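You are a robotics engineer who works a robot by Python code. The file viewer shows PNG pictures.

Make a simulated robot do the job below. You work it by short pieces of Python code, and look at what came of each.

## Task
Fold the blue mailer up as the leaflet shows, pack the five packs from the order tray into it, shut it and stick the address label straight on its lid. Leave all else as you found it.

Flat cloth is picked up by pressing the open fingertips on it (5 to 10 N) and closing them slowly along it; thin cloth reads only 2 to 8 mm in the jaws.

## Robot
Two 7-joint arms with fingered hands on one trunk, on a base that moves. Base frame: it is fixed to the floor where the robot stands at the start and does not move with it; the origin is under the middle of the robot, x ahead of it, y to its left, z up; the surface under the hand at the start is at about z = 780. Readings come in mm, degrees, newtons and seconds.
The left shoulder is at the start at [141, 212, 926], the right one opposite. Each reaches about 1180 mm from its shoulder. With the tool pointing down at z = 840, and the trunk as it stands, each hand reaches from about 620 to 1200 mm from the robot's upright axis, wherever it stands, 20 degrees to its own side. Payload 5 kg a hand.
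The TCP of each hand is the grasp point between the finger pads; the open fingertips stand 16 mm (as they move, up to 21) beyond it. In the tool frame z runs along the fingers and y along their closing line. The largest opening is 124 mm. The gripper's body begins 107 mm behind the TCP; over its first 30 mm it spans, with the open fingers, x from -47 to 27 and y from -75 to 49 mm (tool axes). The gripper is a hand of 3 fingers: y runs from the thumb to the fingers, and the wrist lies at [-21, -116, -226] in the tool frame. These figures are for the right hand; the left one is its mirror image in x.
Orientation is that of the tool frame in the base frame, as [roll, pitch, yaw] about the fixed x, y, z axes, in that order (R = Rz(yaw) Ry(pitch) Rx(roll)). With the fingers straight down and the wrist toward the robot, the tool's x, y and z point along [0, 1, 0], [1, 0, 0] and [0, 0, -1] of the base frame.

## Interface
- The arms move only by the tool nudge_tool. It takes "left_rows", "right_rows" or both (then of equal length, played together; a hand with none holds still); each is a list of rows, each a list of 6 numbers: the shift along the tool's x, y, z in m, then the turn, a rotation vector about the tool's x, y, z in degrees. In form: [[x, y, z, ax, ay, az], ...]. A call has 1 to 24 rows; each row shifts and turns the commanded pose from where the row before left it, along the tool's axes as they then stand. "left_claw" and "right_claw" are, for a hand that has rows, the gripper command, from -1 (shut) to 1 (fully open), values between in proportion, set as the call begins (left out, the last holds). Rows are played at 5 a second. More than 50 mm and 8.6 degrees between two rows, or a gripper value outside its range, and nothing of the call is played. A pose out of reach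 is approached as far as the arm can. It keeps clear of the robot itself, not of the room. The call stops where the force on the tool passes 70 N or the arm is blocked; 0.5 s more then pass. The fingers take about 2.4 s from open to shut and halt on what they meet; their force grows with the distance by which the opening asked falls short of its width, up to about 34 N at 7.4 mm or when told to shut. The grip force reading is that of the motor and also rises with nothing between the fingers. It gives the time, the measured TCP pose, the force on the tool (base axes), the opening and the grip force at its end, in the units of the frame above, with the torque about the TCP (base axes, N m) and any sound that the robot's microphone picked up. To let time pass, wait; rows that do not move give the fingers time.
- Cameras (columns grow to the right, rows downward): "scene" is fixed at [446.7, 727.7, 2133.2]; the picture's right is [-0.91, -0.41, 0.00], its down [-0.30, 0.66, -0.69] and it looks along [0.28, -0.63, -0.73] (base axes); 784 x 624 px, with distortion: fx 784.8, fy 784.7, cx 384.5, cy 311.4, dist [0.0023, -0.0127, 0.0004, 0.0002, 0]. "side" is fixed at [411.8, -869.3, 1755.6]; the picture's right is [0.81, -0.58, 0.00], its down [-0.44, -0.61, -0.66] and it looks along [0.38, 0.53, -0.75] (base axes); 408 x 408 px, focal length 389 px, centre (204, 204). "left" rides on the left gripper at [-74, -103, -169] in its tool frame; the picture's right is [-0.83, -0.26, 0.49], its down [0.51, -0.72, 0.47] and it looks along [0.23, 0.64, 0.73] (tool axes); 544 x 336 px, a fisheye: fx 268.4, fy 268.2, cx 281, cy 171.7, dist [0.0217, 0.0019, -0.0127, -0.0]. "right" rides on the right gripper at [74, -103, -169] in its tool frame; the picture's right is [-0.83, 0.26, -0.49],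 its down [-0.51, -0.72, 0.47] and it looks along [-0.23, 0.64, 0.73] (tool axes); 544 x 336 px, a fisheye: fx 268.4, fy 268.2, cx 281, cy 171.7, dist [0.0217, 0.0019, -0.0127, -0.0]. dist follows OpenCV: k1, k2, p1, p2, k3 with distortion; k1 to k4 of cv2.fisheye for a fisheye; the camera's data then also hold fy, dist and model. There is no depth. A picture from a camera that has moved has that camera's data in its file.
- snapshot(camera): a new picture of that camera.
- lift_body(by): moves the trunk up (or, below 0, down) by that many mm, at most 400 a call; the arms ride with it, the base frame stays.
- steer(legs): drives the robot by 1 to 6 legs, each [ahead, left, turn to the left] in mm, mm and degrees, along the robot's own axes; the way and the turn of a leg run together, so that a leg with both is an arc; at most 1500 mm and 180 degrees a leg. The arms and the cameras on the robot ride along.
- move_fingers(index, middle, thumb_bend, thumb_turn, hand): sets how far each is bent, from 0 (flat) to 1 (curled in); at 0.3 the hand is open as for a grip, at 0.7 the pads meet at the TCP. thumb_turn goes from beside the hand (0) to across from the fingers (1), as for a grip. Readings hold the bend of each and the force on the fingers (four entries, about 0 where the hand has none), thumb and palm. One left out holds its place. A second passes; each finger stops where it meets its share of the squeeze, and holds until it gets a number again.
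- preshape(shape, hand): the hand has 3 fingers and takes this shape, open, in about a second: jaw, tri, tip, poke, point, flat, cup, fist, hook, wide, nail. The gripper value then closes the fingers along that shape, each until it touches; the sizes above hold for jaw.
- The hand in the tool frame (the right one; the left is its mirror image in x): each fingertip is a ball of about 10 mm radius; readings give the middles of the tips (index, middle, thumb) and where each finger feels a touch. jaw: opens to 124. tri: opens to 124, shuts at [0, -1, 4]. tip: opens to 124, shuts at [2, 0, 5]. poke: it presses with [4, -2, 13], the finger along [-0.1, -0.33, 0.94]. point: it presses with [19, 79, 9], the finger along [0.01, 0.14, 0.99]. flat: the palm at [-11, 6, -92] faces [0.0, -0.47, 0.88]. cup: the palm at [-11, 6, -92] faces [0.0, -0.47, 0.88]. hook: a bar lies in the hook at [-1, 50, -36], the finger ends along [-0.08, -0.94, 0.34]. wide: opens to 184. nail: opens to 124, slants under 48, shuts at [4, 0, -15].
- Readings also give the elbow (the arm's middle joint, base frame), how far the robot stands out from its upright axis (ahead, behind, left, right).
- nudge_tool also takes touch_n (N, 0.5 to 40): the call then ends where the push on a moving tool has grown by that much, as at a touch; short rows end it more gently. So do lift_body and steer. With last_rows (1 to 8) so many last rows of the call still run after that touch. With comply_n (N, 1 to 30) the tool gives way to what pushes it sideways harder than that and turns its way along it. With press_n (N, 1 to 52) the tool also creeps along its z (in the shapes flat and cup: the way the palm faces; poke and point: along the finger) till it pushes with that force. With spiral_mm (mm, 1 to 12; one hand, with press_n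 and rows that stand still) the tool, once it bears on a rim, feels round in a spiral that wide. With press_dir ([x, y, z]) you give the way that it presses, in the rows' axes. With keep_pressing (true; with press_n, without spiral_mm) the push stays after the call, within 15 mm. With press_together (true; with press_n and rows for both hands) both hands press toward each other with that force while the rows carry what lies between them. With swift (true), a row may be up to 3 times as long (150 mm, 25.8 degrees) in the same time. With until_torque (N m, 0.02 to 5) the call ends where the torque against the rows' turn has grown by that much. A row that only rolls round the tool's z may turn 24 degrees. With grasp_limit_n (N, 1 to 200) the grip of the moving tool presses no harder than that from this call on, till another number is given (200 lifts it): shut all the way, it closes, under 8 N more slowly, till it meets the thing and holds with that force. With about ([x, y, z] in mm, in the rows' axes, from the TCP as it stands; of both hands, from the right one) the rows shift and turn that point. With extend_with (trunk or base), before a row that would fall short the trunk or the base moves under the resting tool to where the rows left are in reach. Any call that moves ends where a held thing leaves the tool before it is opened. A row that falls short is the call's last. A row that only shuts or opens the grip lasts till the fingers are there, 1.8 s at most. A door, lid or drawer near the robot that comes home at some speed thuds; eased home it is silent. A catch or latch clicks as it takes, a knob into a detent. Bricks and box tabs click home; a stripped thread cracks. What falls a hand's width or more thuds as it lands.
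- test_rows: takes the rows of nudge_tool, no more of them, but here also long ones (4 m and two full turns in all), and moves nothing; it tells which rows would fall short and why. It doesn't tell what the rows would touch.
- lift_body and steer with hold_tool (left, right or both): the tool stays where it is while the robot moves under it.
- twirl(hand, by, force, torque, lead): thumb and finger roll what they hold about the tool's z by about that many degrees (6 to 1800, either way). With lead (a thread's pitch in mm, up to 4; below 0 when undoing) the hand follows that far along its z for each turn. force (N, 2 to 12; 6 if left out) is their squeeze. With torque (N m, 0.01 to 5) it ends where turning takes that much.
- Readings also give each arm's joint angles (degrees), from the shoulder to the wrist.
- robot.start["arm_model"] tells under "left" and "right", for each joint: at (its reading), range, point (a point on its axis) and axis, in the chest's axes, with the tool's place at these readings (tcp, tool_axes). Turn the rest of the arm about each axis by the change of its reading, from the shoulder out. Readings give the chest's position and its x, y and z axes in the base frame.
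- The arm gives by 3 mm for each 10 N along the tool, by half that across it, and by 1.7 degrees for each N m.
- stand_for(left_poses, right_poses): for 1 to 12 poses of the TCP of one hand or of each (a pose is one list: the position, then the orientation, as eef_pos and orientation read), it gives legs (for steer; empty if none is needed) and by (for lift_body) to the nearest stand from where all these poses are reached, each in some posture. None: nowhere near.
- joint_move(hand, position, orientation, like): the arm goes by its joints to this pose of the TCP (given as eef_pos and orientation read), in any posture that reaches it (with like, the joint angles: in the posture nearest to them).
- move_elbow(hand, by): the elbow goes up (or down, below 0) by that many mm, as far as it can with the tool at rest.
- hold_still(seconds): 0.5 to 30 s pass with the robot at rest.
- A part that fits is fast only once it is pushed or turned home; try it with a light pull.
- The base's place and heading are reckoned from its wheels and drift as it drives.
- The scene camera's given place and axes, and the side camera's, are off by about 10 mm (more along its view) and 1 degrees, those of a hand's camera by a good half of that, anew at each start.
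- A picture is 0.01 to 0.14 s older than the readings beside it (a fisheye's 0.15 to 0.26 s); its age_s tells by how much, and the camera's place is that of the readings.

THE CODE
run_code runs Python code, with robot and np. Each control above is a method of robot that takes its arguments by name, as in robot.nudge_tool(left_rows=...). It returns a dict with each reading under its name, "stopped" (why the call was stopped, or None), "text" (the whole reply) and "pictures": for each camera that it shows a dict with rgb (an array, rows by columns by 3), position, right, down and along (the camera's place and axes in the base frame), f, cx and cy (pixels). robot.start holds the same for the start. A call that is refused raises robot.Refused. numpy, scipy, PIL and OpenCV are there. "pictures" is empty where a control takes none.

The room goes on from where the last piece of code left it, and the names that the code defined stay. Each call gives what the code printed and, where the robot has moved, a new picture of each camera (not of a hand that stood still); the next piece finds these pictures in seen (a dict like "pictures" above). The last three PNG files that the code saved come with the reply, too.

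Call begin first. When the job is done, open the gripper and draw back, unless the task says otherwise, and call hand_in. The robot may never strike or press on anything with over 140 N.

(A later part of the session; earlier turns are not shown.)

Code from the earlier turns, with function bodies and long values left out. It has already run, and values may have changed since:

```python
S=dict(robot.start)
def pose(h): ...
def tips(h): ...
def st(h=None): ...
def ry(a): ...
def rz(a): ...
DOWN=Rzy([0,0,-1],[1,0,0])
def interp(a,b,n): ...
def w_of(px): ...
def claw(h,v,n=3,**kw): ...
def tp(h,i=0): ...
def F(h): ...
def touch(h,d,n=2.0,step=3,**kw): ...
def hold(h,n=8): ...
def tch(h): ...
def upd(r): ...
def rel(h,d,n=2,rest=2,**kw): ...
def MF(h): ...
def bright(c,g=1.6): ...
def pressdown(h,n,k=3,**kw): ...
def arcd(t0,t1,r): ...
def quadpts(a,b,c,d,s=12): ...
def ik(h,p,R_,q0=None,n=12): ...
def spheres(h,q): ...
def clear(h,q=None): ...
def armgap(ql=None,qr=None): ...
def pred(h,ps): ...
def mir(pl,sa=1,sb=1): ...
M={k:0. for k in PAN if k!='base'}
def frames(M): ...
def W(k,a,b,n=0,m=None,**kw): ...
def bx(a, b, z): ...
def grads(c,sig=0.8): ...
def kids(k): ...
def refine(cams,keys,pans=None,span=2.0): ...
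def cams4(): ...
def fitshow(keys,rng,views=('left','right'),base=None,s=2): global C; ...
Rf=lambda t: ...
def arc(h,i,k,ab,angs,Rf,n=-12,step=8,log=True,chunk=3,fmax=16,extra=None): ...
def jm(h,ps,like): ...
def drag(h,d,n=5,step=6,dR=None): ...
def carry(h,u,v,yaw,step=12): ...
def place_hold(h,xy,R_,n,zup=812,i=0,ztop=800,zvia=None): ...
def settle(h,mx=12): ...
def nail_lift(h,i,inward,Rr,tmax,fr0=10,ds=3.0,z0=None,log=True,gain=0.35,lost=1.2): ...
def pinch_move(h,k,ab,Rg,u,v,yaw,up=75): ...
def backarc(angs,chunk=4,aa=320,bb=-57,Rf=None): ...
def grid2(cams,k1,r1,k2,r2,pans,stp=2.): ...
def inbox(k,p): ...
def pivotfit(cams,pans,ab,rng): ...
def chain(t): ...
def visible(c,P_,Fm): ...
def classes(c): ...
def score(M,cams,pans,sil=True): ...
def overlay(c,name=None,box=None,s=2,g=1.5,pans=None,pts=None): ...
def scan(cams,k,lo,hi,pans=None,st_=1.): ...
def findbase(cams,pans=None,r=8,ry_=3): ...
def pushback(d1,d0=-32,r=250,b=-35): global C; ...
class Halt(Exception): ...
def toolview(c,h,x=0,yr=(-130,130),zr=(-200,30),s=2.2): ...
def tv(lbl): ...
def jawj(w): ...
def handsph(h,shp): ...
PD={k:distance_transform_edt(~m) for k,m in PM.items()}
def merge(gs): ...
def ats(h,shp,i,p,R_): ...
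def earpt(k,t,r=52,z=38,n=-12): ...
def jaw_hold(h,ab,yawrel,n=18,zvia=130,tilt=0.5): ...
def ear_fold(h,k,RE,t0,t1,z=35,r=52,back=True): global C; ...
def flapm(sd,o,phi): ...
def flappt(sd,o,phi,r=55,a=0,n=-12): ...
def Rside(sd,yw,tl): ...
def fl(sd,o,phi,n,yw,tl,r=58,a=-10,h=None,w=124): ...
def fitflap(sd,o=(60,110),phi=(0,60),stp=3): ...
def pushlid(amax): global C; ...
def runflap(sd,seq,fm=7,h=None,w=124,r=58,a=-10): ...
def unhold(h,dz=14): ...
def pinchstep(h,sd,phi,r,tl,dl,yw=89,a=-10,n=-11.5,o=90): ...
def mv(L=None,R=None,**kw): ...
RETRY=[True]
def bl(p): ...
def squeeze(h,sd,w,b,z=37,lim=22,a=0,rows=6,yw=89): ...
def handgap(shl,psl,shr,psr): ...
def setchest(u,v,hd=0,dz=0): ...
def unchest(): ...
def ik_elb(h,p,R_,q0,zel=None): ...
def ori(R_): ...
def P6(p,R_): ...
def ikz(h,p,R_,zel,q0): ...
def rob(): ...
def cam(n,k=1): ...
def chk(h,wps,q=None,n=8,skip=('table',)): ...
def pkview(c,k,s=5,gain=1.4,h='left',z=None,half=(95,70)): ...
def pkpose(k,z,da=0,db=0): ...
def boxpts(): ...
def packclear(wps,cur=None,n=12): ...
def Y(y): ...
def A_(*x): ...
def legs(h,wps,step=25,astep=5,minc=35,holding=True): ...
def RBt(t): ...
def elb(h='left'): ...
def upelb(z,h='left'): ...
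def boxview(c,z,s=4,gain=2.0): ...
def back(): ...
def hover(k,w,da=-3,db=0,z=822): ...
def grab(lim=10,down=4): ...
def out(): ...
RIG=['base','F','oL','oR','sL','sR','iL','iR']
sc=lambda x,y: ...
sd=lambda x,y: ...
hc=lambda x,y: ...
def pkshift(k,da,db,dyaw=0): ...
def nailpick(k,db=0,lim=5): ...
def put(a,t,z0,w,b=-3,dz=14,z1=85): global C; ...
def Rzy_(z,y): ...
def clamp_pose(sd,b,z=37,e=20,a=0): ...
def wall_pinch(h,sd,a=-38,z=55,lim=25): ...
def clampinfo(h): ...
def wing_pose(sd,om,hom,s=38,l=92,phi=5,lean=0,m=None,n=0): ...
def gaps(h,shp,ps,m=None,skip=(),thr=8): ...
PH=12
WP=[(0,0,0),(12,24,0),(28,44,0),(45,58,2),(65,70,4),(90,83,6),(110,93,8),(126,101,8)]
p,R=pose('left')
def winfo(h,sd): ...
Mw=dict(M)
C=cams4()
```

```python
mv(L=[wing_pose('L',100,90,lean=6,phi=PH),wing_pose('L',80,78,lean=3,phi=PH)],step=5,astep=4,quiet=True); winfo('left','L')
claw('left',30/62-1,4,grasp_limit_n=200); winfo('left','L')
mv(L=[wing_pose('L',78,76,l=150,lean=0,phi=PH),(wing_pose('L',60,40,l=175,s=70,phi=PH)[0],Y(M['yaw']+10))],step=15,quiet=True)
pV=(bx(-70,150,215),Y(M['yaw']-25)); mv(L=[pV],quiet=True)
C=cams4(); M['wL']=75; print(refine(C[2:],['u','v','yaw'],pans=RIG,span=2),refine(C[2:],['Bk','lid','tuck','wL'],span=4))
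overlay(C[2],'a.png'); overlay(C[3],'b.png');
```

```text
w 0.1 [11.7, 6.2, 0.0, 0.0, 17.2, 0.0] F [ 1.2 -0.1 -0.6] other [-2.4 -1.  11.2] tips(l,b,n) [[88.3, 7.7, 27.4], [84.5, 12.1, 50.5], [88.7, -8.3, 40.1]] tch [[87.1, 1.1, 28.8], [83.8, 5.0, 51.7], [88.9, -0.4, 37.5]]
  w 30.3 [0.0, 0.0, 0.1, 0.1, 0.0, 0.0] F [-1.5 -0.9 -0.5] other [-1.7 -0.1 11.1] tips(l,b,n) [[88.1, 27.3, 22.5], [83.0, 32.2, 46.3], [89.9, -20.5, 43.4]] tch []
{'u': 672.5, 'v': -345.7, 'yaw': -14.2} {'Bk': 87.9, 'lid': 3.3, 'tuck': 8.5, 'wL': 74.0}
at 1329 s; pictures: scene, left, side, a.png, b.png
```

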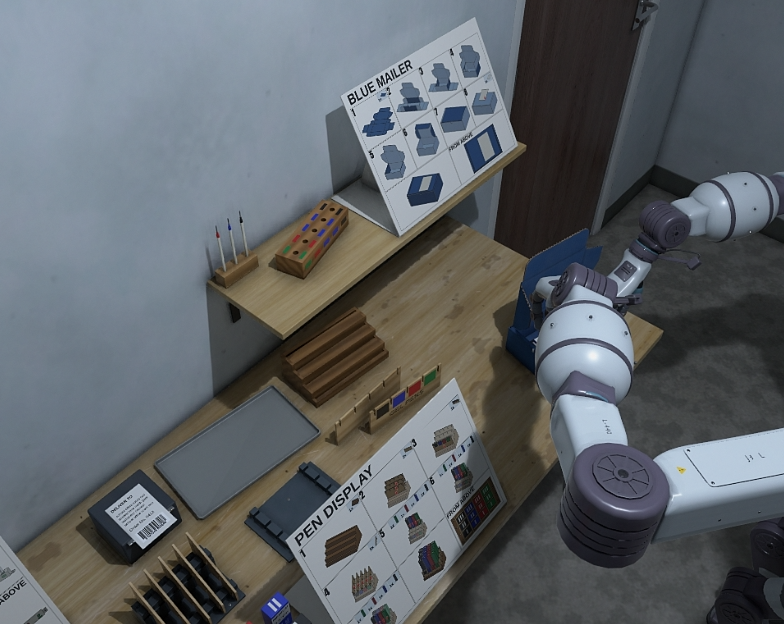

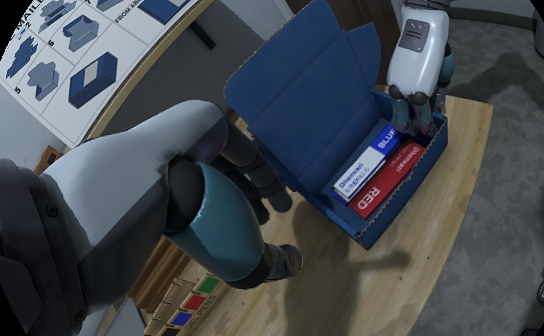

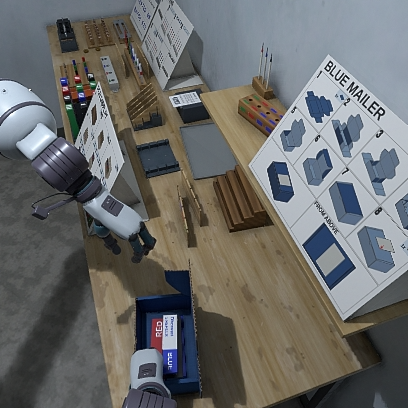

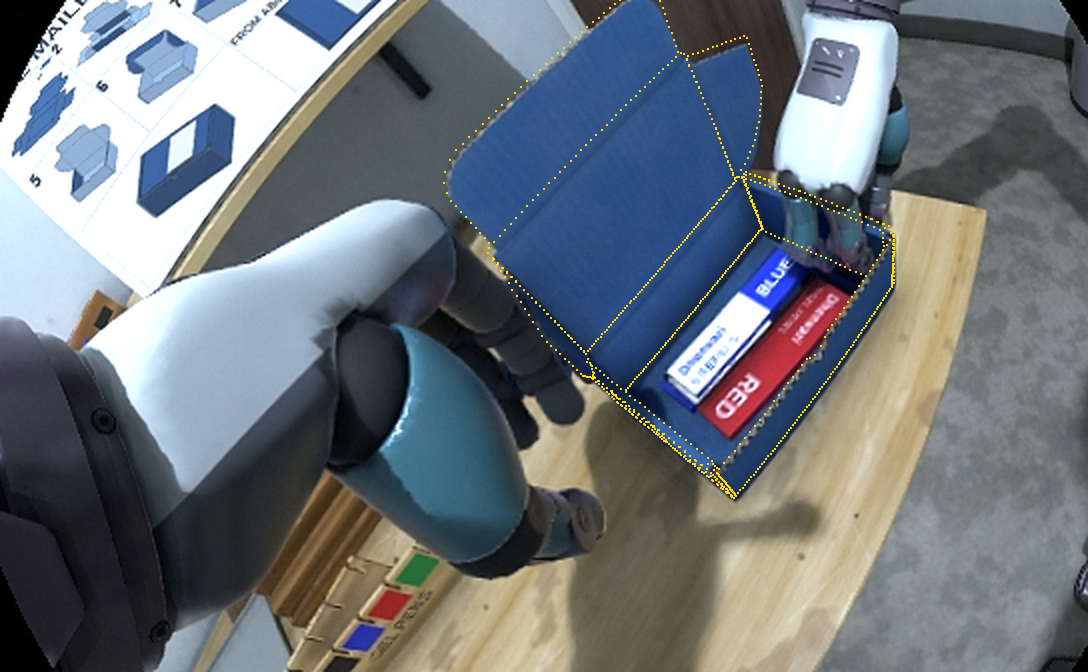

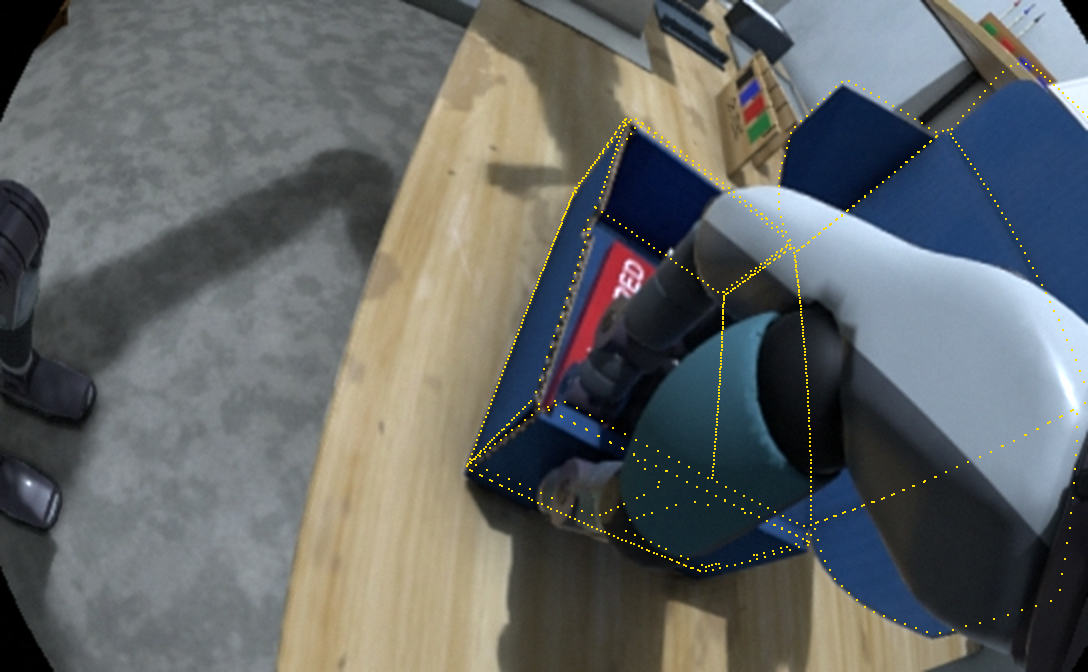

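```python
Mb=dict(M); print(refine(C[1:2],['u','v','yaw'],pans=RIG,span=4)); print([ (w,round(score({**M,'wL':w},C[1:2],['wL']))) for w in range(62,92,3)]); overlay(C[1],'b.png',box=(120,240,220,400),s=6); M.update(Mb)
p,R=pose('right'); RETRY[0]=True
mv(R=[p+[0,0,2.5]],quiet=True); print(F('right'))
carry('right',690,-345,-33,step=8); RETRY[0]=False; hold('right',14)
C=cams4(); M['yaw']+=3; print(refine(C[2:],['u','v','yaw'],pans=RIG,span=4),refine(C[2:],['Bk','lid','tuck','wL'],span=3)); clampinfo('right')
overlay(C[2],'a.png')
WP=[(75,75,0),(95,100,2),(112,114,5),(130,122,7)]
q=chk('left',[wing_pose('L',75,75,l=160,phi=PH)]+[wing_pose('L',o,h_,lean=le,phi=PH,s=42) for o,h_,le in WP],n=4); print(armgap(ql=q))
for o,h_,le in WP: print(o,{k:v for k,v in gaps('left',3,wing_pose('L',o,h_,lean=le,phi=PH,s=42),m={**M,'wL':o}).items() if k[1]!='wL'})
```

```text
{'u': 670.2, 'v': -346.9, 'yaw': -13.6}
[(62, 139), (65, 148), (68, 157), (71, 163), (74, 163), (77, 160), (80, 154), (83, 148), (86, 141), (89, 139)]
[ 0.9 -0.3  7. ]
{'u': 680.4, 'v': -337.6, 'yaw': -26.3} {'Bk': 87.8, 'lid': 3.0, 'tuck': 8.1, 'wL': 78.2}
4.2 [12.9, 12.8, 0.0, 0.1, 27.4, 0.0] [-0.5 -1.4 13.7] [array([-49. , -97.8,  46.8]), array([-23.2, -96.5,  45. ]), array([ -41.4, -106.1,   47.6])] [array([-49. , -90.2,  46.4]), array([-24.1, -90.1,  45.4]), array([ -41.3, -113.2,   46.8])]
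[758.0, -256.0, 1011.0] q [125, 33, -101, 109, 57, -94, 129] elb [476.0, 115.0, 1286.0] e0 {}
[756.0, -254.0, 943.0] q [120, 33, -104, 109, 52, -91, 132] elb [480.0, 113.0, 1252.0] e0 {}
[748.0, -266.0, 943.0] q [118, 26, -100, 102, 61, -105, 152] elb [504.0, 63.0, 1235.0] e0 {}
[745.0, -278.0, 943.0] q [116, 24, -96, 98, 66, -110, 163] elb [513.0, 41.0, 1221.0] e0 {}
[746.0, -292.0, 943.0] q [114, 22, -94, 95, 69, -112, 169] elb [518.0, 25.0, 1212.0] e0 {}
(98, 'fore', 'fore')
75 {}
95 {}
112 {}
130 {('t0', 'tuck'): 2, ('t1', 'tuck'): 5}
at 1332 s; pictures: scene, right, side, b.png, a.png
```

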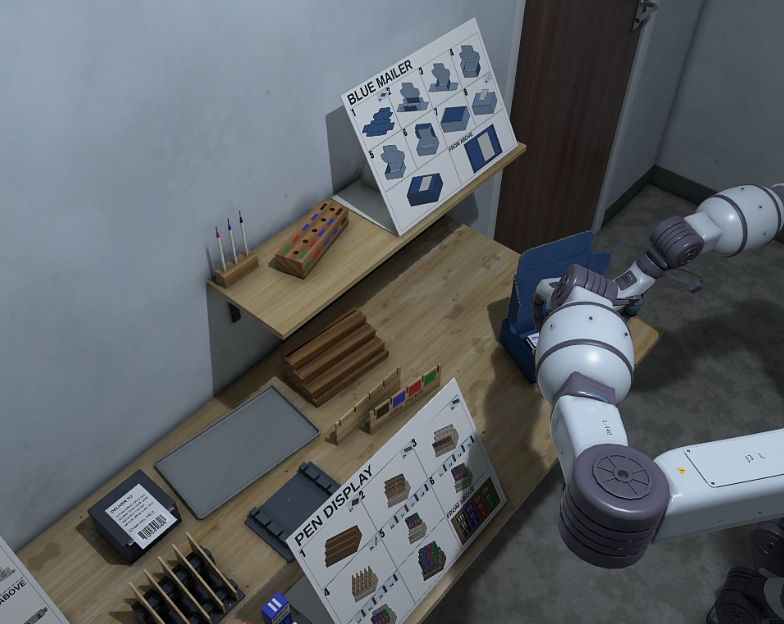

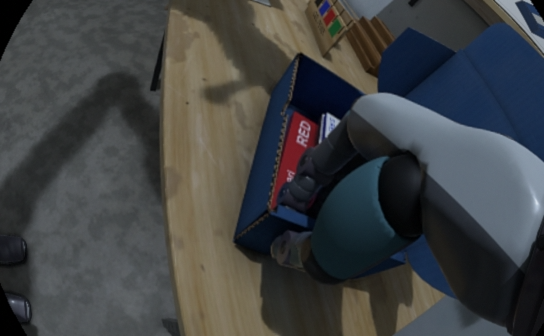

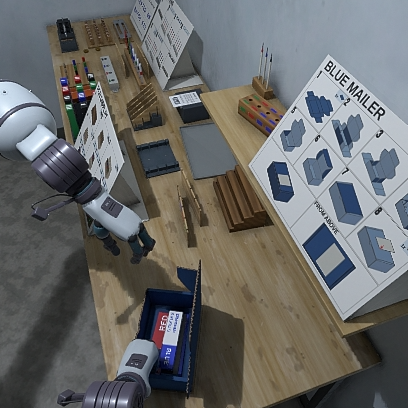

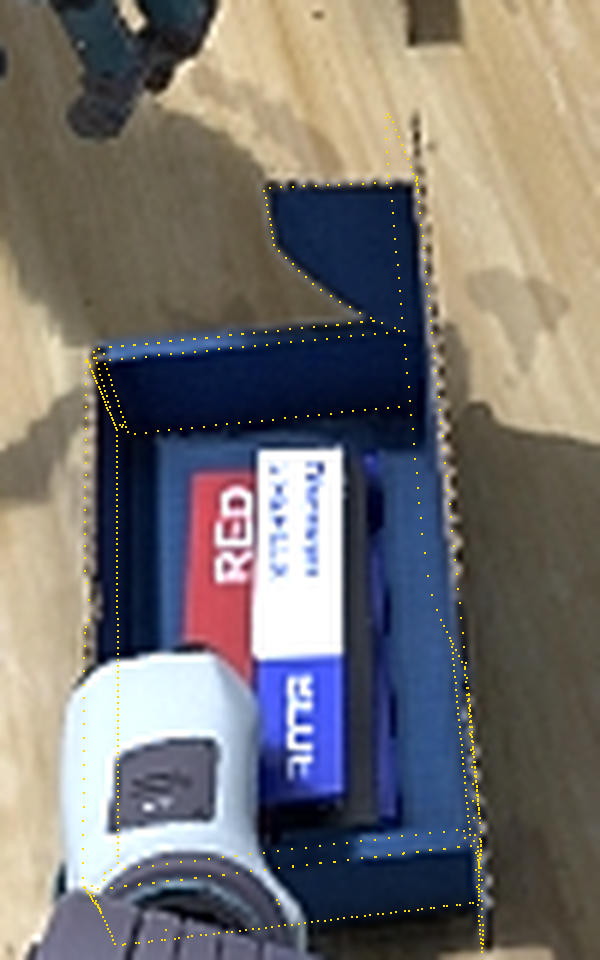

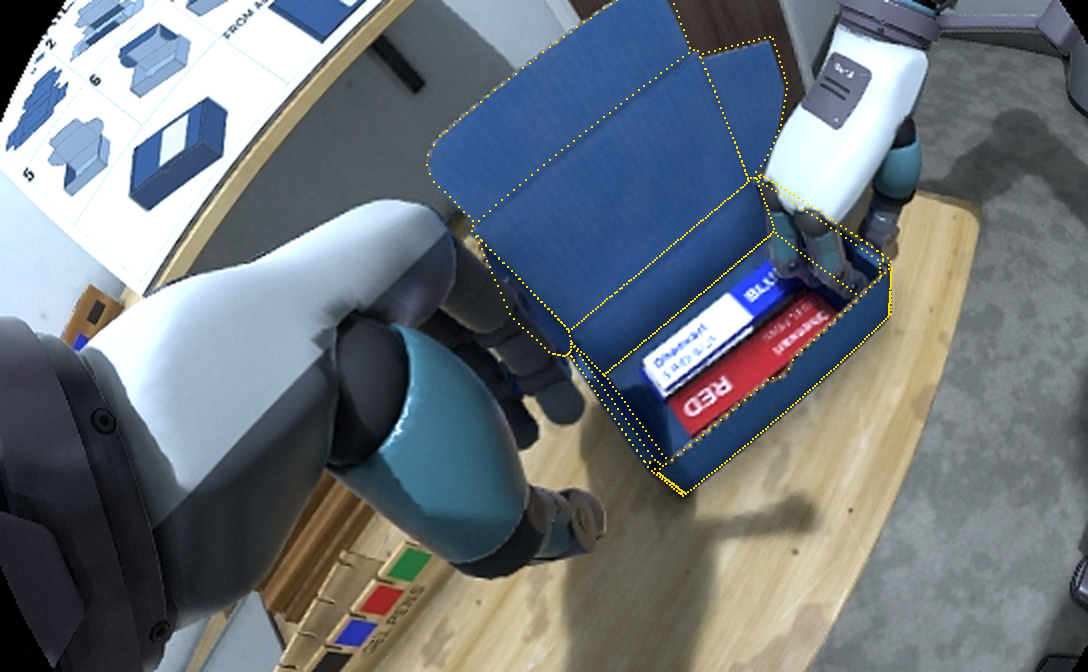

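```python
M['wL']=76
mid=(bx(-10,150,255),Y(M['yaw']+20)); top_=wing_pose('L',76,76,l=160,phi=PH,s=42)
print(merge([gaps('left',34,ps) for ps in interp(pose('left'),mid,6)+interp(mid,top_,8)]))
mv(L=[mid,top_],left_claw=34/62-1,quiet=True)
mv(L=[wing_pose('L',76,76,l=92,phi=PH,s=41)],step=12,quiet=True)
claw('left',-1,6,grasp_limit_n=25); winfo('left','L')
for o,h_,le in WP[1:]:
    mv(L=[wing_pose('L',o,h_,lean=le,phi=PH,s=41)],step=4,astep=3,quiet=True); winfo('left','L')
st('left')
C=cams4(); Mw=dict(M); print(refine(C[3:],['u','v','yaw'],pans=RIG,span=2)); M.update(Mw)
```

```text
{}
  w 0.2 [15.8, 7.7, 0.1, 0.1, 21.4, 0.0] F [1.6 2.1 0.3] other [ 0.9 -0.6 13.7] tips(l,b,n) [[89.0, 16.1, 26.7], [84.2, 19.9, 50.0], [89.5, 1.3, 39.0]] tch [[89.2, 9.5, 29.0], [84.9, 13.5, 49.8], [89.6, 7.3, 38.4]]
  w 0.2 [14.2, 9.4, 0.0, 0.0, 22.9, 0.1] F [ 0.3  0.9 -0.8] other [ 1.1  0.3 13.8] tips(l,b,n) [[88.3, 5.8, 33.2], [83.9, 3.2, 55.2], [89.7, -12.8, 37.8]] tch [[88.6, -1.7, 31.8], [83.9, -5.0, 53.5], [89.4, -4.8, 39.5]]
  w 0.2 [16.5, 9.2, 0.1, 0.0, 23.4, 0.0] F [1.9 2.6 0.6] other [-1.  -1.5 13.8] tips(l,b,n) [[88.0, -3.5, 33.3], [83.2, -13.9, 53.1], [90.4, -22.6, 33.5]] tch [[88.6, -10.2, 30.4], [83.3, -20.0, 50.8], [90.4, -16.1, 37.2]]
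  w 0.2 [18.3, 8.1, 0.0, 0.1, 22.9, 0.1] F [3.4 4.6 0.7] other [-2.5 -4.7 15.1] tips(l,b,n) [[87.3, -16.1, 27.9], [82.4, -29.1, 46.1], [90.3, -34.9, 25.7]] tch [[88.6, -20.7, 24.4], [83.1, -35.3, 42.5], [90.0, -29.0, 30.5]]
left p [ 746.7 -291.8  942.6] y [-0.07, 0.99, -0.13] z [0.23, -0.11, -0.97] F [3.4 4.6 0.7] w 0.2 g 24.7 elb [ 519.   22. 1243.] q [119.0, 21.0, -100.0, 94.0, 73.0, -107.0, 171.0]
{'u': 690.5, 'v': -336.6, 'yaw': -28.8}
at 1345 s; pictures: scene, left, side
```

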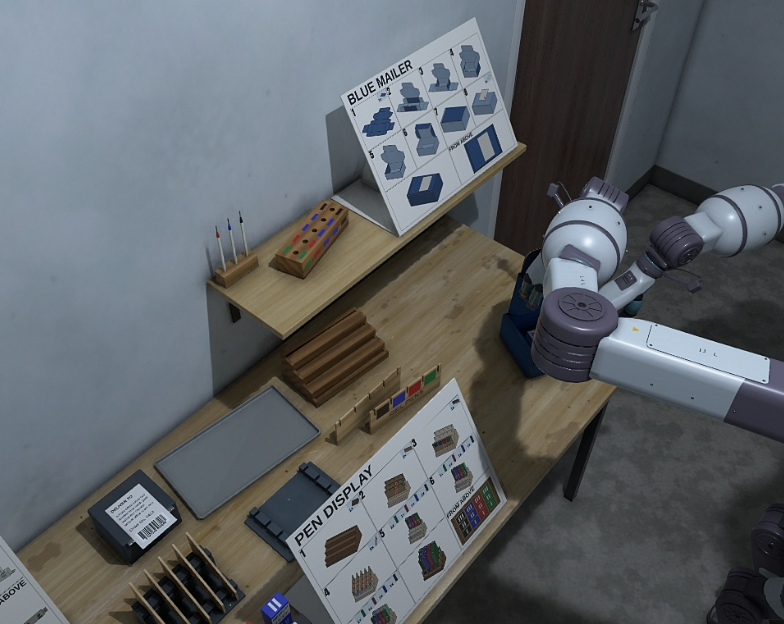

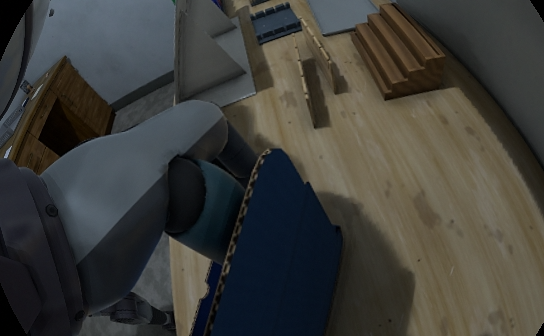

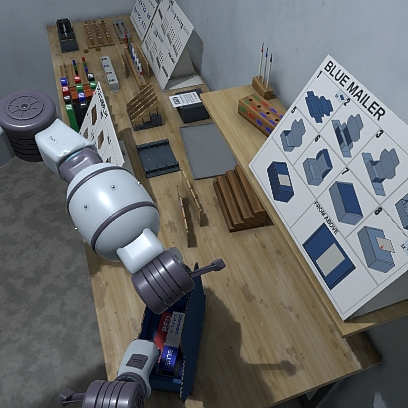

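```python
mv(L=[wing_pose('L',110,110,lean=5,phi=PH,s=41),wing_pose('L',90,90,lean=2,phi=PH,s=41)],step=5,astep=4,quiet=True); winfo('left','L')
claw('left',30/62-1,4,grasp_limit_n=200); winfo('left','L')
mv(L=[wing_pose('L',88,86,l=155,lean=0,phi=PH,s=42),(bx(-20,140,260),Y(M['yaw']+30))],step=15,quiet=True)
pV=(bx(-110,150,200),Y(M['yaw']+15)); mv(L=[pV],quiet=True)
C=cams4(); M['wL']=87; print(refine(C[2:],['u','v','yaw'],pans=RIG,span=2),refine(C[2:],['Bk','lid','tuck','wL'],span=4))
print([ (w,round(score({**M,'wL':w},C[2:3],['wL']))) for w in range(76,100,2)])
overlay(C[2],'a.png');
```

```text
w 0.2 [16.3, 8.0, 0.0, 0.0, 22.8, 0.0] F [ 1.6 -0.2  0.1] other [-0.2  0.3 14.5] tips(l,b,n) [[88.7, 7.1, 30.9], [83.8, 5.6, 53.2], [90.3, -10.4, 38.6]] tch [[89.7, 1.3, 30.4], [84.5, -0.9, 54.1], [89.1, -3.3, 38.8]]
  w 30.2 [0.0, 0.0, 0.0, 0.0, 0.0, 0.0] F [-0.  -0.2  0.8] other [-0.4 -0.1 13.3] tips(l,b,n) [[88.5, 23.1, 30.7], [83.0, 22.1, 53.2], [91.2, -27.4, 39.7]] tch []
{'u': 683.0, 'v': -339.8, 'yaw': -27.6} {'Bk': 88.3, 'lid': 5.3, 'tuck': 9.7, 'wL': 88.9}
[(76, 1317), (78, 1321), (80, 1326), (82, 1332), (84, 1341), (86, 1355), (88, 1361), (90, 1368), (92, 1363), (94, 1358), (96, 1354), (98, 1353)]
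at 1354 s; pictures: scene, left, side, a.png
```

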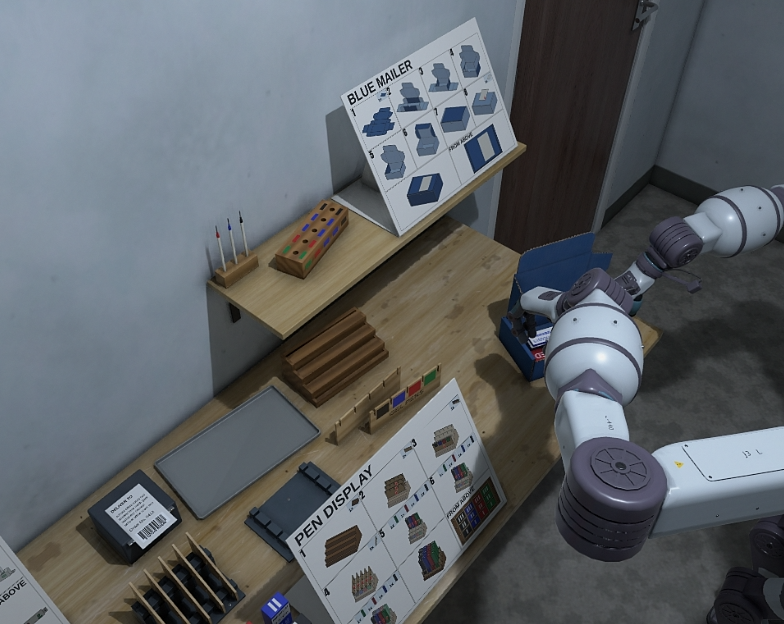

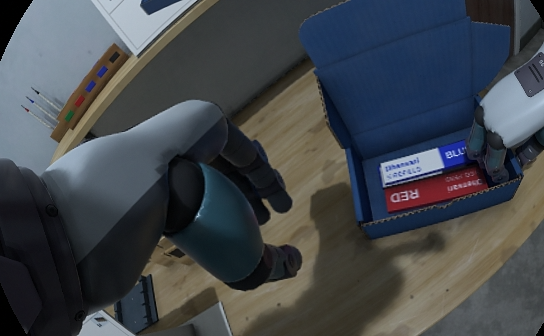

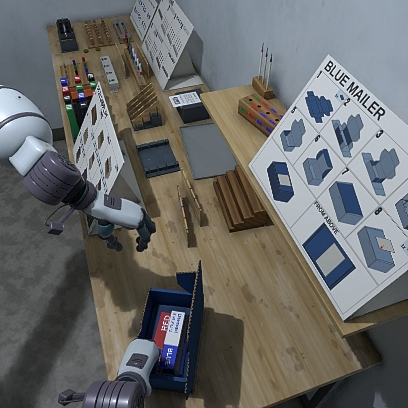

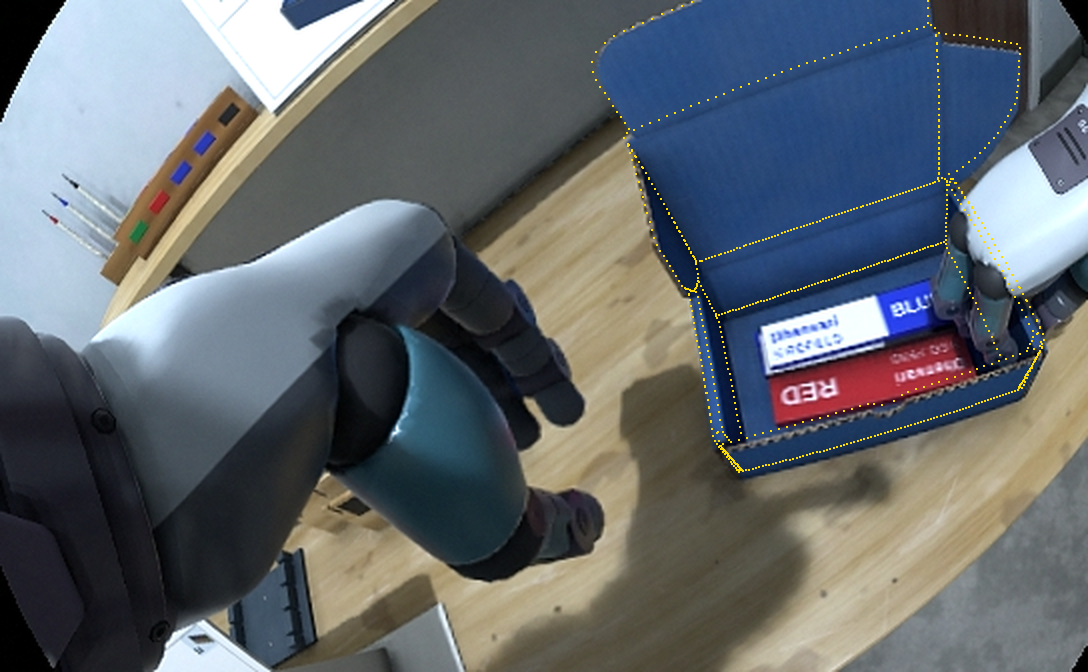

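```python
mv(L=[(A_(520,-80,1030),Y(-45))],quiet=True)
RETRY[0]=True
p,R=pose('right'); mv(R=[p+[0,0,5.5]],quiet=True); print(F('right'))
carry('right',682,-335,0,step=10); carry('right',682,-335,31,step=10); RETRY[0]=False; print(F('right'))
claw('right',32/62-1,4,grasp_limit_n=200)
p,R=pose('right'); mv(R=[p+[0,0,70]],step=20,quiet=True)
mv(R=[(A_(640,-560,1020),Y(60))],quiet=True); st()
C=cams4(); M['yaw']-=3; print(refine(C[2:],['u','v','yaw'],pans=RIG,span=5),refine(C[2:],['u','v','yaw'],pans=RIG,span=2),refine(C[2:],['Bk','lid','tuck','wL','wR'],span=3))
overlay(C[2],'a.png'); overlay(C[3],'b.png')
def Rwall(sd,tl=0): return rz(M['yaw'])@ry(-tl)@rz(90 if sd=='R' else -90)@DOWN
for a,tl in[(-42,12),(-40,16)]: print(merge([gaps('left',w,(bx(a,105,z)+(z-55)*np.tan(np.radians(tl))*(rz(M['yaw'])@[-1,0,0]),Rwall('L',tl))) for z,w in((55,30),(80,30),(110,30),(150,30))]))
```

```text
[ 1.3 -0.6  4. ]
[ 1.3  0.4 -0.3]
left p [ 520.9  -80.  1029.5] y [0.7, -0.71, 0.0] z [-0.0, -0.0, -1.0] F [-0.6 -0.3  0.2] w 30.2 g 0.0 elb [ 161.  347. 1272.] q [140.0, 82.0, -113.0, 135.0, 87.0, -51.0, 10.0]
right p [ 642.9 -558.8 1019.7] y [0.5, 0.87, -0.0] z [-0.0, -0.0, -1.0] F [-0.3 -0.4  0.5] w 32.6 g 0.0 elb [ 280. -968. 1183.] q [98.0, 66.0, -67.0, 115.0, 94.0, -62.0, -14.0]
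{'u': 683.9, 'v': -335.0, 'yaw': 27.7} {'u': 683.6, 'v': -334.9, 'yaw': 28.0} {'Bk': 85.1, 'lid': 6.5, 'tuck': 7.1, 'wL': 92.4, 'wR': 4.7}
{('i2', 'F'): 7, ('i3', 'F'): 8}
{('i2', 'F'): 7, ('i3', 'F'): 8}
at 1367 s; pictures: scene, right, left, side, a.png, b.png
```

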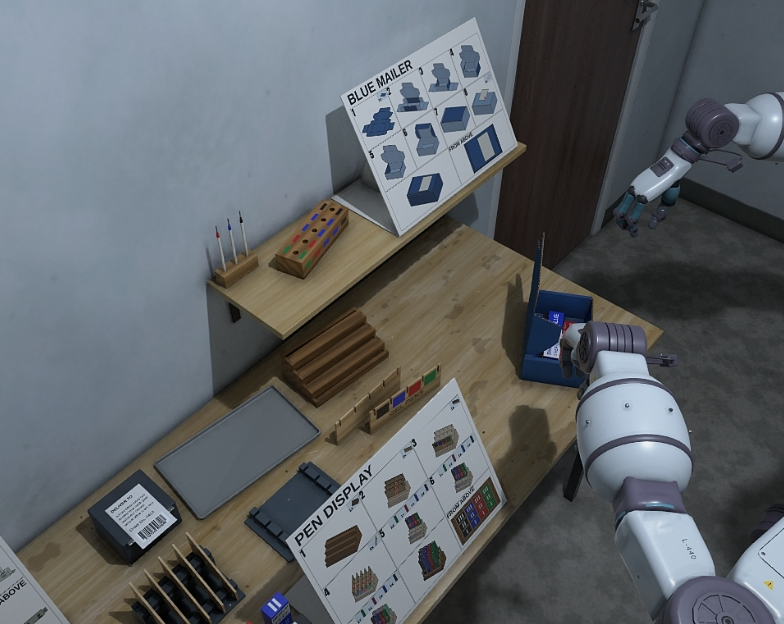

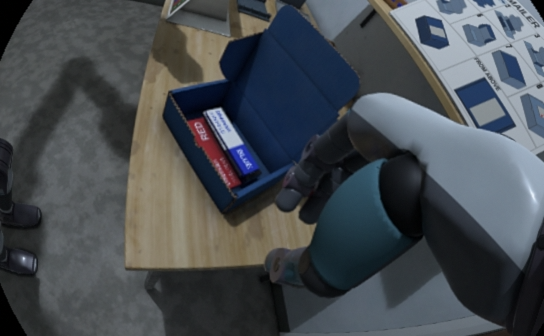

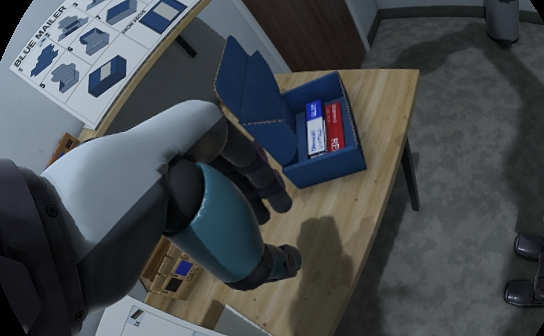

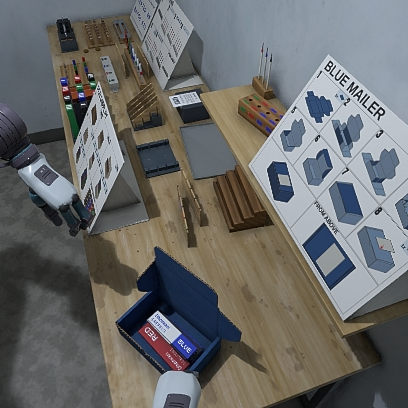

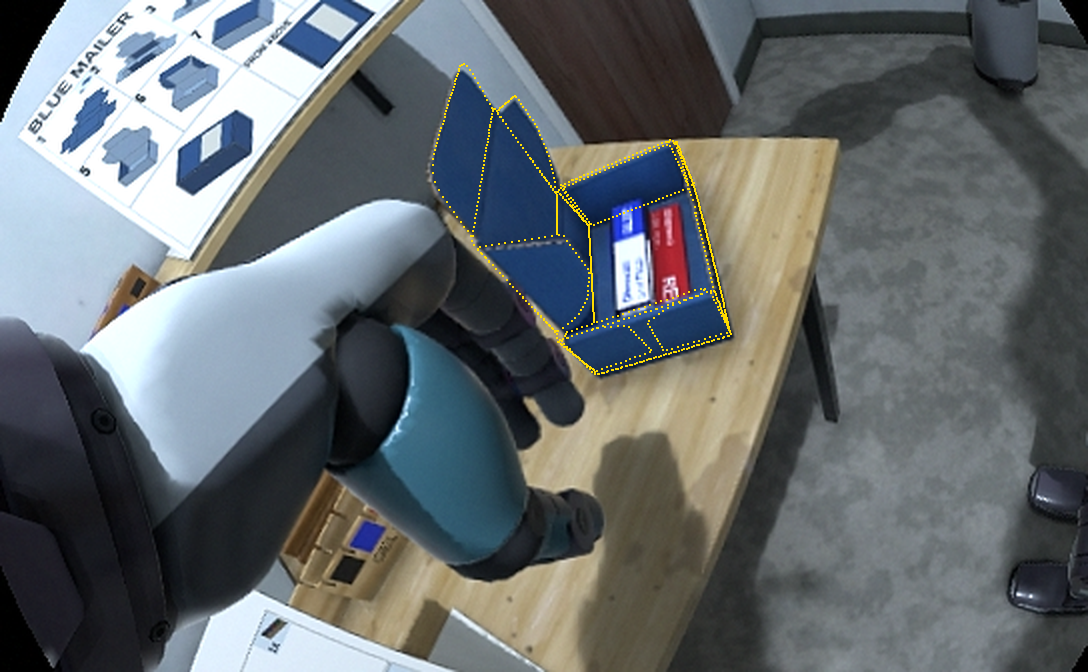

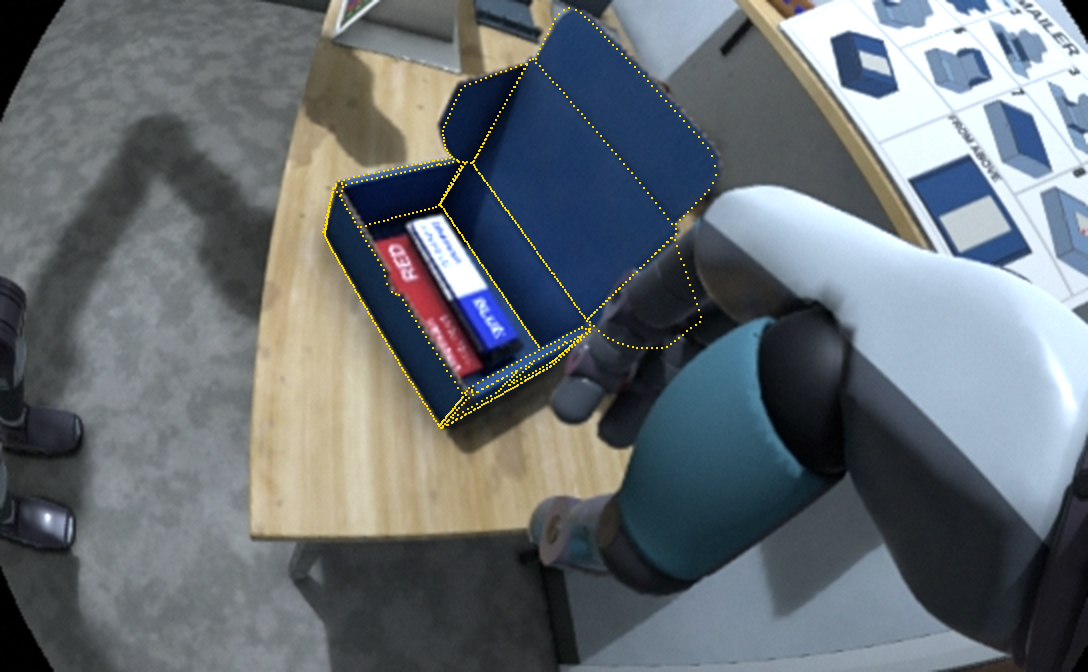

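```python
M['wL']=90
def wall_pinch(h,sd,a=-42,z=55,lim=25,tl=12):
    sb=1 if sd=='L' else -1; k='L' if h=='left' else 'R'; Rg=Rwall(sd,tl); g=bx(a,sb*105,z); up=-Rg[:,2]
    print(merge([gaps(h,30,ps) for ps in interp(pose(h),(g+100*up,Rg),10)]))
    mv(**{k:[(g+100*up,Rg),(g+45*up,Rg)]},**{h+'_claw':30/62-1},grasp_limit_n=200,step=25,quiet=True)
    mv(**{k:[(g,Rg)]},step=12,quiet=True)
    claw(h,-1,6,grasp_limit_n=lim); clampinfo(h)
wall_pinch('left','L'); hold('left',14); clampinfo('left'); st('left'); print(clear('left'))
WP=[(0,0,0),(12,24,0),(28,44,0),(45,58,2),(70,80,3),(95,100,3),(112,114,5),(129,121,7)]
q=chk('right',[wing_pose('R',0,0,l=190,phi=PH,s=41)]+[wing_pose('R',o,h_,lean=le,phi=PH,s=41) for o,h_,le in WP],n=4); print(armgap(qr=q))
mv(R=[(pose('right')[0]+[40,30,40],pose('right')[1]),wing_pose('R',M['wR'],M['wR'],l=185,phi=PH,s=40)],right_claw=36/62-1,quiet=True)
mv(R=[wing_pose('R',M['wR'],M['wR'],l=135,phi=PH,s=40)],step=15,quiet=True)
C=cams4(); print(refine(C[2:],['u','v','yaw'],pans=RIG,span=2),refine(C[2:],['Bk','lid','tuck','wR']))
overlay(C[3],'a.png',pts=np.array([W('wR',139.5+88,-97.5-s_) for s_ in(31,40,56)]));
```

```text
{}
2.4 [16.5, 6.9, 0.1, 0.0, 23.4, 0.1] [ 0.2 -0.   0.4] [array([-48.3, 102.2,  48.6]), array([-26.4, 103.7,  53. ]), array([-41.2, 112.7,  51.8])] [array([-48.7,  97.4,  48.8]), array([-26.2,  96.5,  53.9]), array([-41.3, 120.1,  51.9])]
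2.4 [17.6, 7.3, 0.0, 0.1, 27.2, 0.0] [-0.9  2.7 13.3] [array([-49.1, 102.3,  48.1]), array([-26. , 103.6,  53.7]), array([-41.1, 112.6,  50.6])] [array([-48.9,  96.9,  48.1]), array([-26.5,  95.9,  53.2]), array([-41.5, 119.5,  51.2])]
left p [ 597.2 -262.5  834.2] y [0.47, -0.88, 0.01] z [0.19, 0.09, -0.98] F [-0.9  2.7 13.3] w 2.4 g 24.8 elb [ 397.  219. 1224.] q [116.0, 49.0, -115.0, 124.0, 43.0, -39.0, 31.0]
{}
[811.0, -424.0, 1041.0] q [104, 44, -70, 95, 77, -61, 26] elb [426.0, -848.0, 1173.0] e0 {'shelf': (80, 'hand')}
[813.0, -423.0, 943.0] q [97, 43, -73, 94, 72, -54, 25] elb [418.0, -846.0, 1131.0] e0 {'shelf': (72, 'hand')}
[805.0, -426.0, 943.0] q [96, 44, -73, 102, 51, -63, 61] elb [412.0, -849.0, 1125.0] e0 {'shelf': (79, 'hand')}
[794.0, -428.0, 943.0] q [95, 42, -73, 106, 40, -77, 84] elb [420.0, -835.0, 1114.0] e0 {}
[782.0, -426.0, 942.0] q [95, 39, -72, 107, 38, -88, 97] elb [432.0, -817.0, 1107.0] e0 {}
[766.0, -417.0, 942.0] q [94, 33, -71, 106, 36, -105, 116] elb [453.0, -775.0, 1091.0] e0 {}
[756.0, -403.0, 942.0] q [96, 27, -74, 102, 40, -115, 136] elb [479.0, -731.0, 1100.0] e9 {}
[753.0, -391.0, 942.0] q [105, 25, -85, 98, 55, -115, 156] elb [502.0, -713.0, 1159.0] e8 {}
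[754.0, -379.0, 942.0] q [107, 23, -86, 95, 60, -115, 164] elb [510.0, -699.0, 1171.0] e2 {}
(111, 'fore', 'fore')
{'u': 681.6, 'v': -331.7, 'yaw': 28.1} {'Bk': 88.0, 'lid': 1.9, 'tuck': 4.6, 'wR': 5.9}
at 1380 s; pictures: scene, right, left, side, a.png
```

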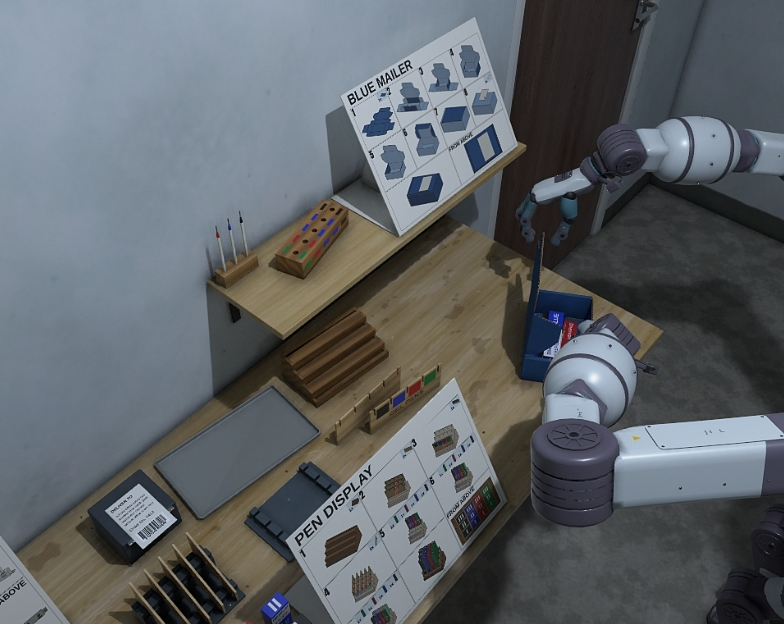

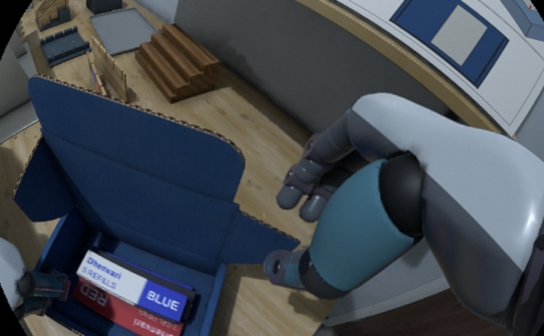

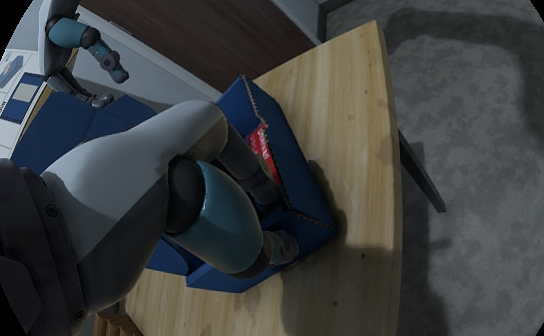

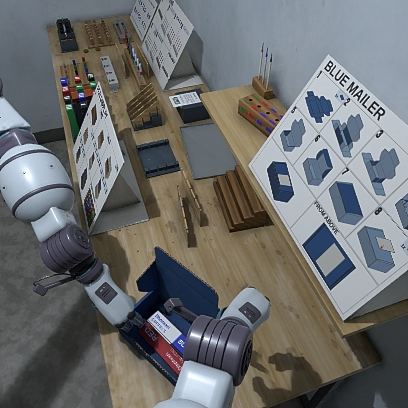

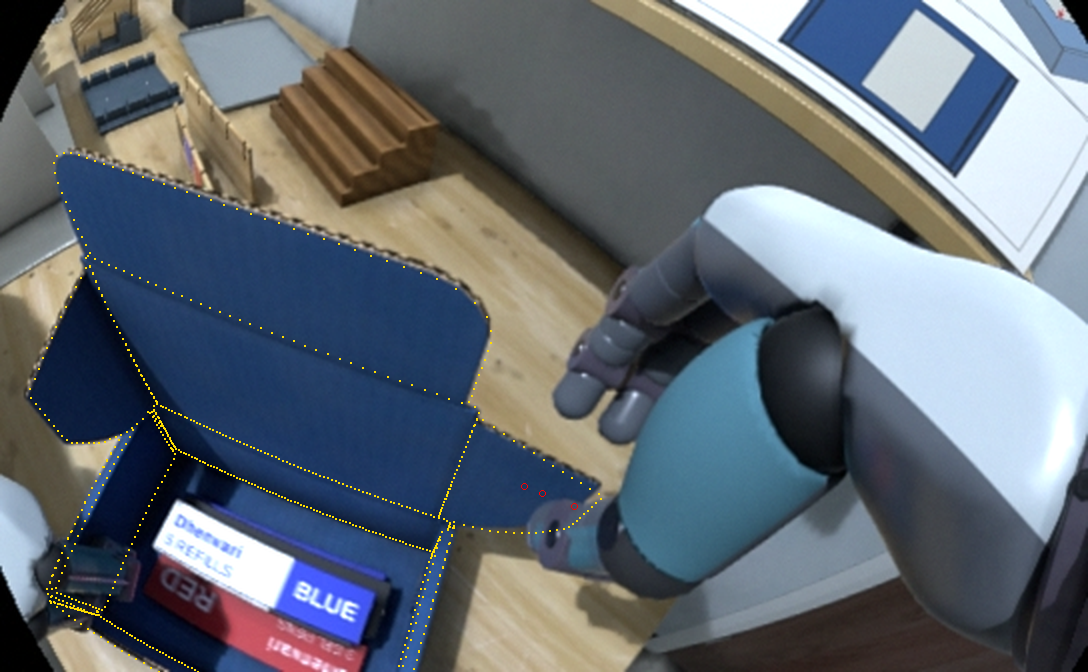

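```python
print(upelb(1260,'right'))
q=chk('right',[wing_pose('R',o,h_,lean=le,phi=PH,s=40) for o,h_,le in WP[-3:]],n=10); print(armgap(qr=q))
mv(R=[wing_pose('R',5,5,l=92,phi=PH,s=39)],step=10,quiet=True)
claw('right',-1,6,grasp_limit_n=23); winfo('right','R')
for o,h_,le in WP[1:]:
    mv(R=[wing_pose('R',o,h_,lean=le,phi=PH,s=39)],step=4,astep=3,quiet=True); winfo('right','R')
    if o==70: print(upelb(1240,'right'))
st('right'); print(armgap())
```

```text
[427.0, -857.0, 1264.0]
[754.0, -399.0, 944.0] q [115, 28, -98, 101, 59, -104, 148] elb [502.0, -732.0, 1229.0] e0 {'shelf': (85, 'hand')}
[751.0, -388.0, 944.0] q [113, 24, -95, 96, 64, -110, 159] elb [511.0, -706.0, 1216.0] e0 {}
[752.0, -376.0, 944.0] q [112, 23, -93, 94, 66, -112, 165] elb [515.0, -692.0, 1208.0] e0 {}
(112, 'fore', 'fore')
  w 0.4 [14.2, 7.1, 0.1, 0.1, 21.0, 0.0] F [ 0.2 -1.   0.5] other [-1.   2.8 14.1] tips(l,b,n) [[90.7, -32.5, -5.6], [86.0, -54.1, -5.5], [89.8, -37.9, 10.2]] tch [[90.3, -32.5, 0.6], [85.5, -53.7, 1.3], [89.7, -39.0, 3.1]]
  w 1.1 [12.4, 9.3, 0.0, 0.0, 21.8, 0.0] F [ 1.2 -1.3  0.6] other [-0.8  1.2 13.7] tips(l,b,n) [[89.9, -33.2, 0.5], [85.9, -55.3, 5.7], [89.2, -34.1, 16.7]] tch [[90.8, -31.8, 6.4], [85.4, -53.0, 12.7], [90.0, -36.2, 10.8]]
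  w 0.0 [11.3, 10.1, 0.1, 0.0, 21.1, 0.0] F [ 0.1 -1.2  2.8] other [ 0.3  1.2 12.9] tips(l,b,n) [[91.3, -32.5, 8.3], [85.9, -52.8, 19.9], [91.4, -28.3, 25.7]] tch [[91.9, -29.1, 12.9], [87.2, -48.3, 26.3], [91.5, -33.7, 20.0]]
  w 0.0 [13.1, 9.9, 0.0, 0.0, 21.8, 0.0] F [ 1.  -3.9  5.7] other [ 1.4  2.2 13.3] tips(l,b,n) [[90.7, -27.6, 18.1], [86.5, -44.7, 34.2], [91.3, -19.5, 34.0]] tch [[89.7, -23.7, 21.9], [86.8, -38.8, 39.1], [91.7, -24.7, 27.9]]
  w 0.0 [15.4, 8.9, 0.1, 0.0, 22.1, 0.0] F [-1.5 -3.6  6.6] other [-0.3  1.8 13.1] tips(l,b,n) [[89.4, -17.2, 27.0], [85.5, -25.8, 47.3], [89.9, -3.8, 38.2]] tch [[90.0, -12.5, 27.4], [85.4, -18.5, 51.3], [90.7, -11.4, 35.4]]
[482.0, -779.0, 1236.0]
  w 0.5 [16.1, 7.6, 0.1, 0.0, 21.9, 0.0] F [-2.  -2.9  8.6] other [-0.5  1.3 12.3] tips(l,b,n) [[87.3, -2.8, 32.0], [84.4, -1.9, 53.2], [88.4, 14.4, 36.5]] tch [[88.5, 2.4, 30.6], [84.1, 6.0, 51.9], [90.5, 6.9, 37.3]]
  w 0.0 [16.5, 6.7, 0.0, 0.0, 20.4, 0.0] F [-1.2 -2.9  8. ] other [ 0.   2.4 15.6] tips(l,b,n) [[87.3, 4.8, 31.7], [83.3, 13.1, 51.2], [88.5, 23.0, 32.0]] tch [[87.9, 10.1, 29.2], [83.4, 19.1, 48.8], [90.6, 16.0, 34.7]]
  w 0.0 [20.1, 4.5, 0.1, 0.0, 19.8, 0.0] F [ 0.6 -4.9  7.5] other [ 0.7  0.6 13.7] tips(l,b,n) [[87.5, 10.9, 29.9], [86.1, 22.9, 47.4], [90.0, 29.0, 26.2]] tch [[87.4, 16.4, 24.9], [85.5, 29.1, 42.5], [90.1, 22.7, 29.8]]
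right p [ 753.5 -379.9  943.8] y [-0.03, -0.99, -0.11] z [0.22, 0.1, -0.97] F [ 0.6 -4.9  7.5] w 0.0 g 22.5 elb [ 521. -691. 1234.] q [116.0, 22.0, -98.0, 94.0, 70.0, -109.0, 167.0]
(112, 'fore', 'fore')
at 1398 s; pictures: scene, right, side
```

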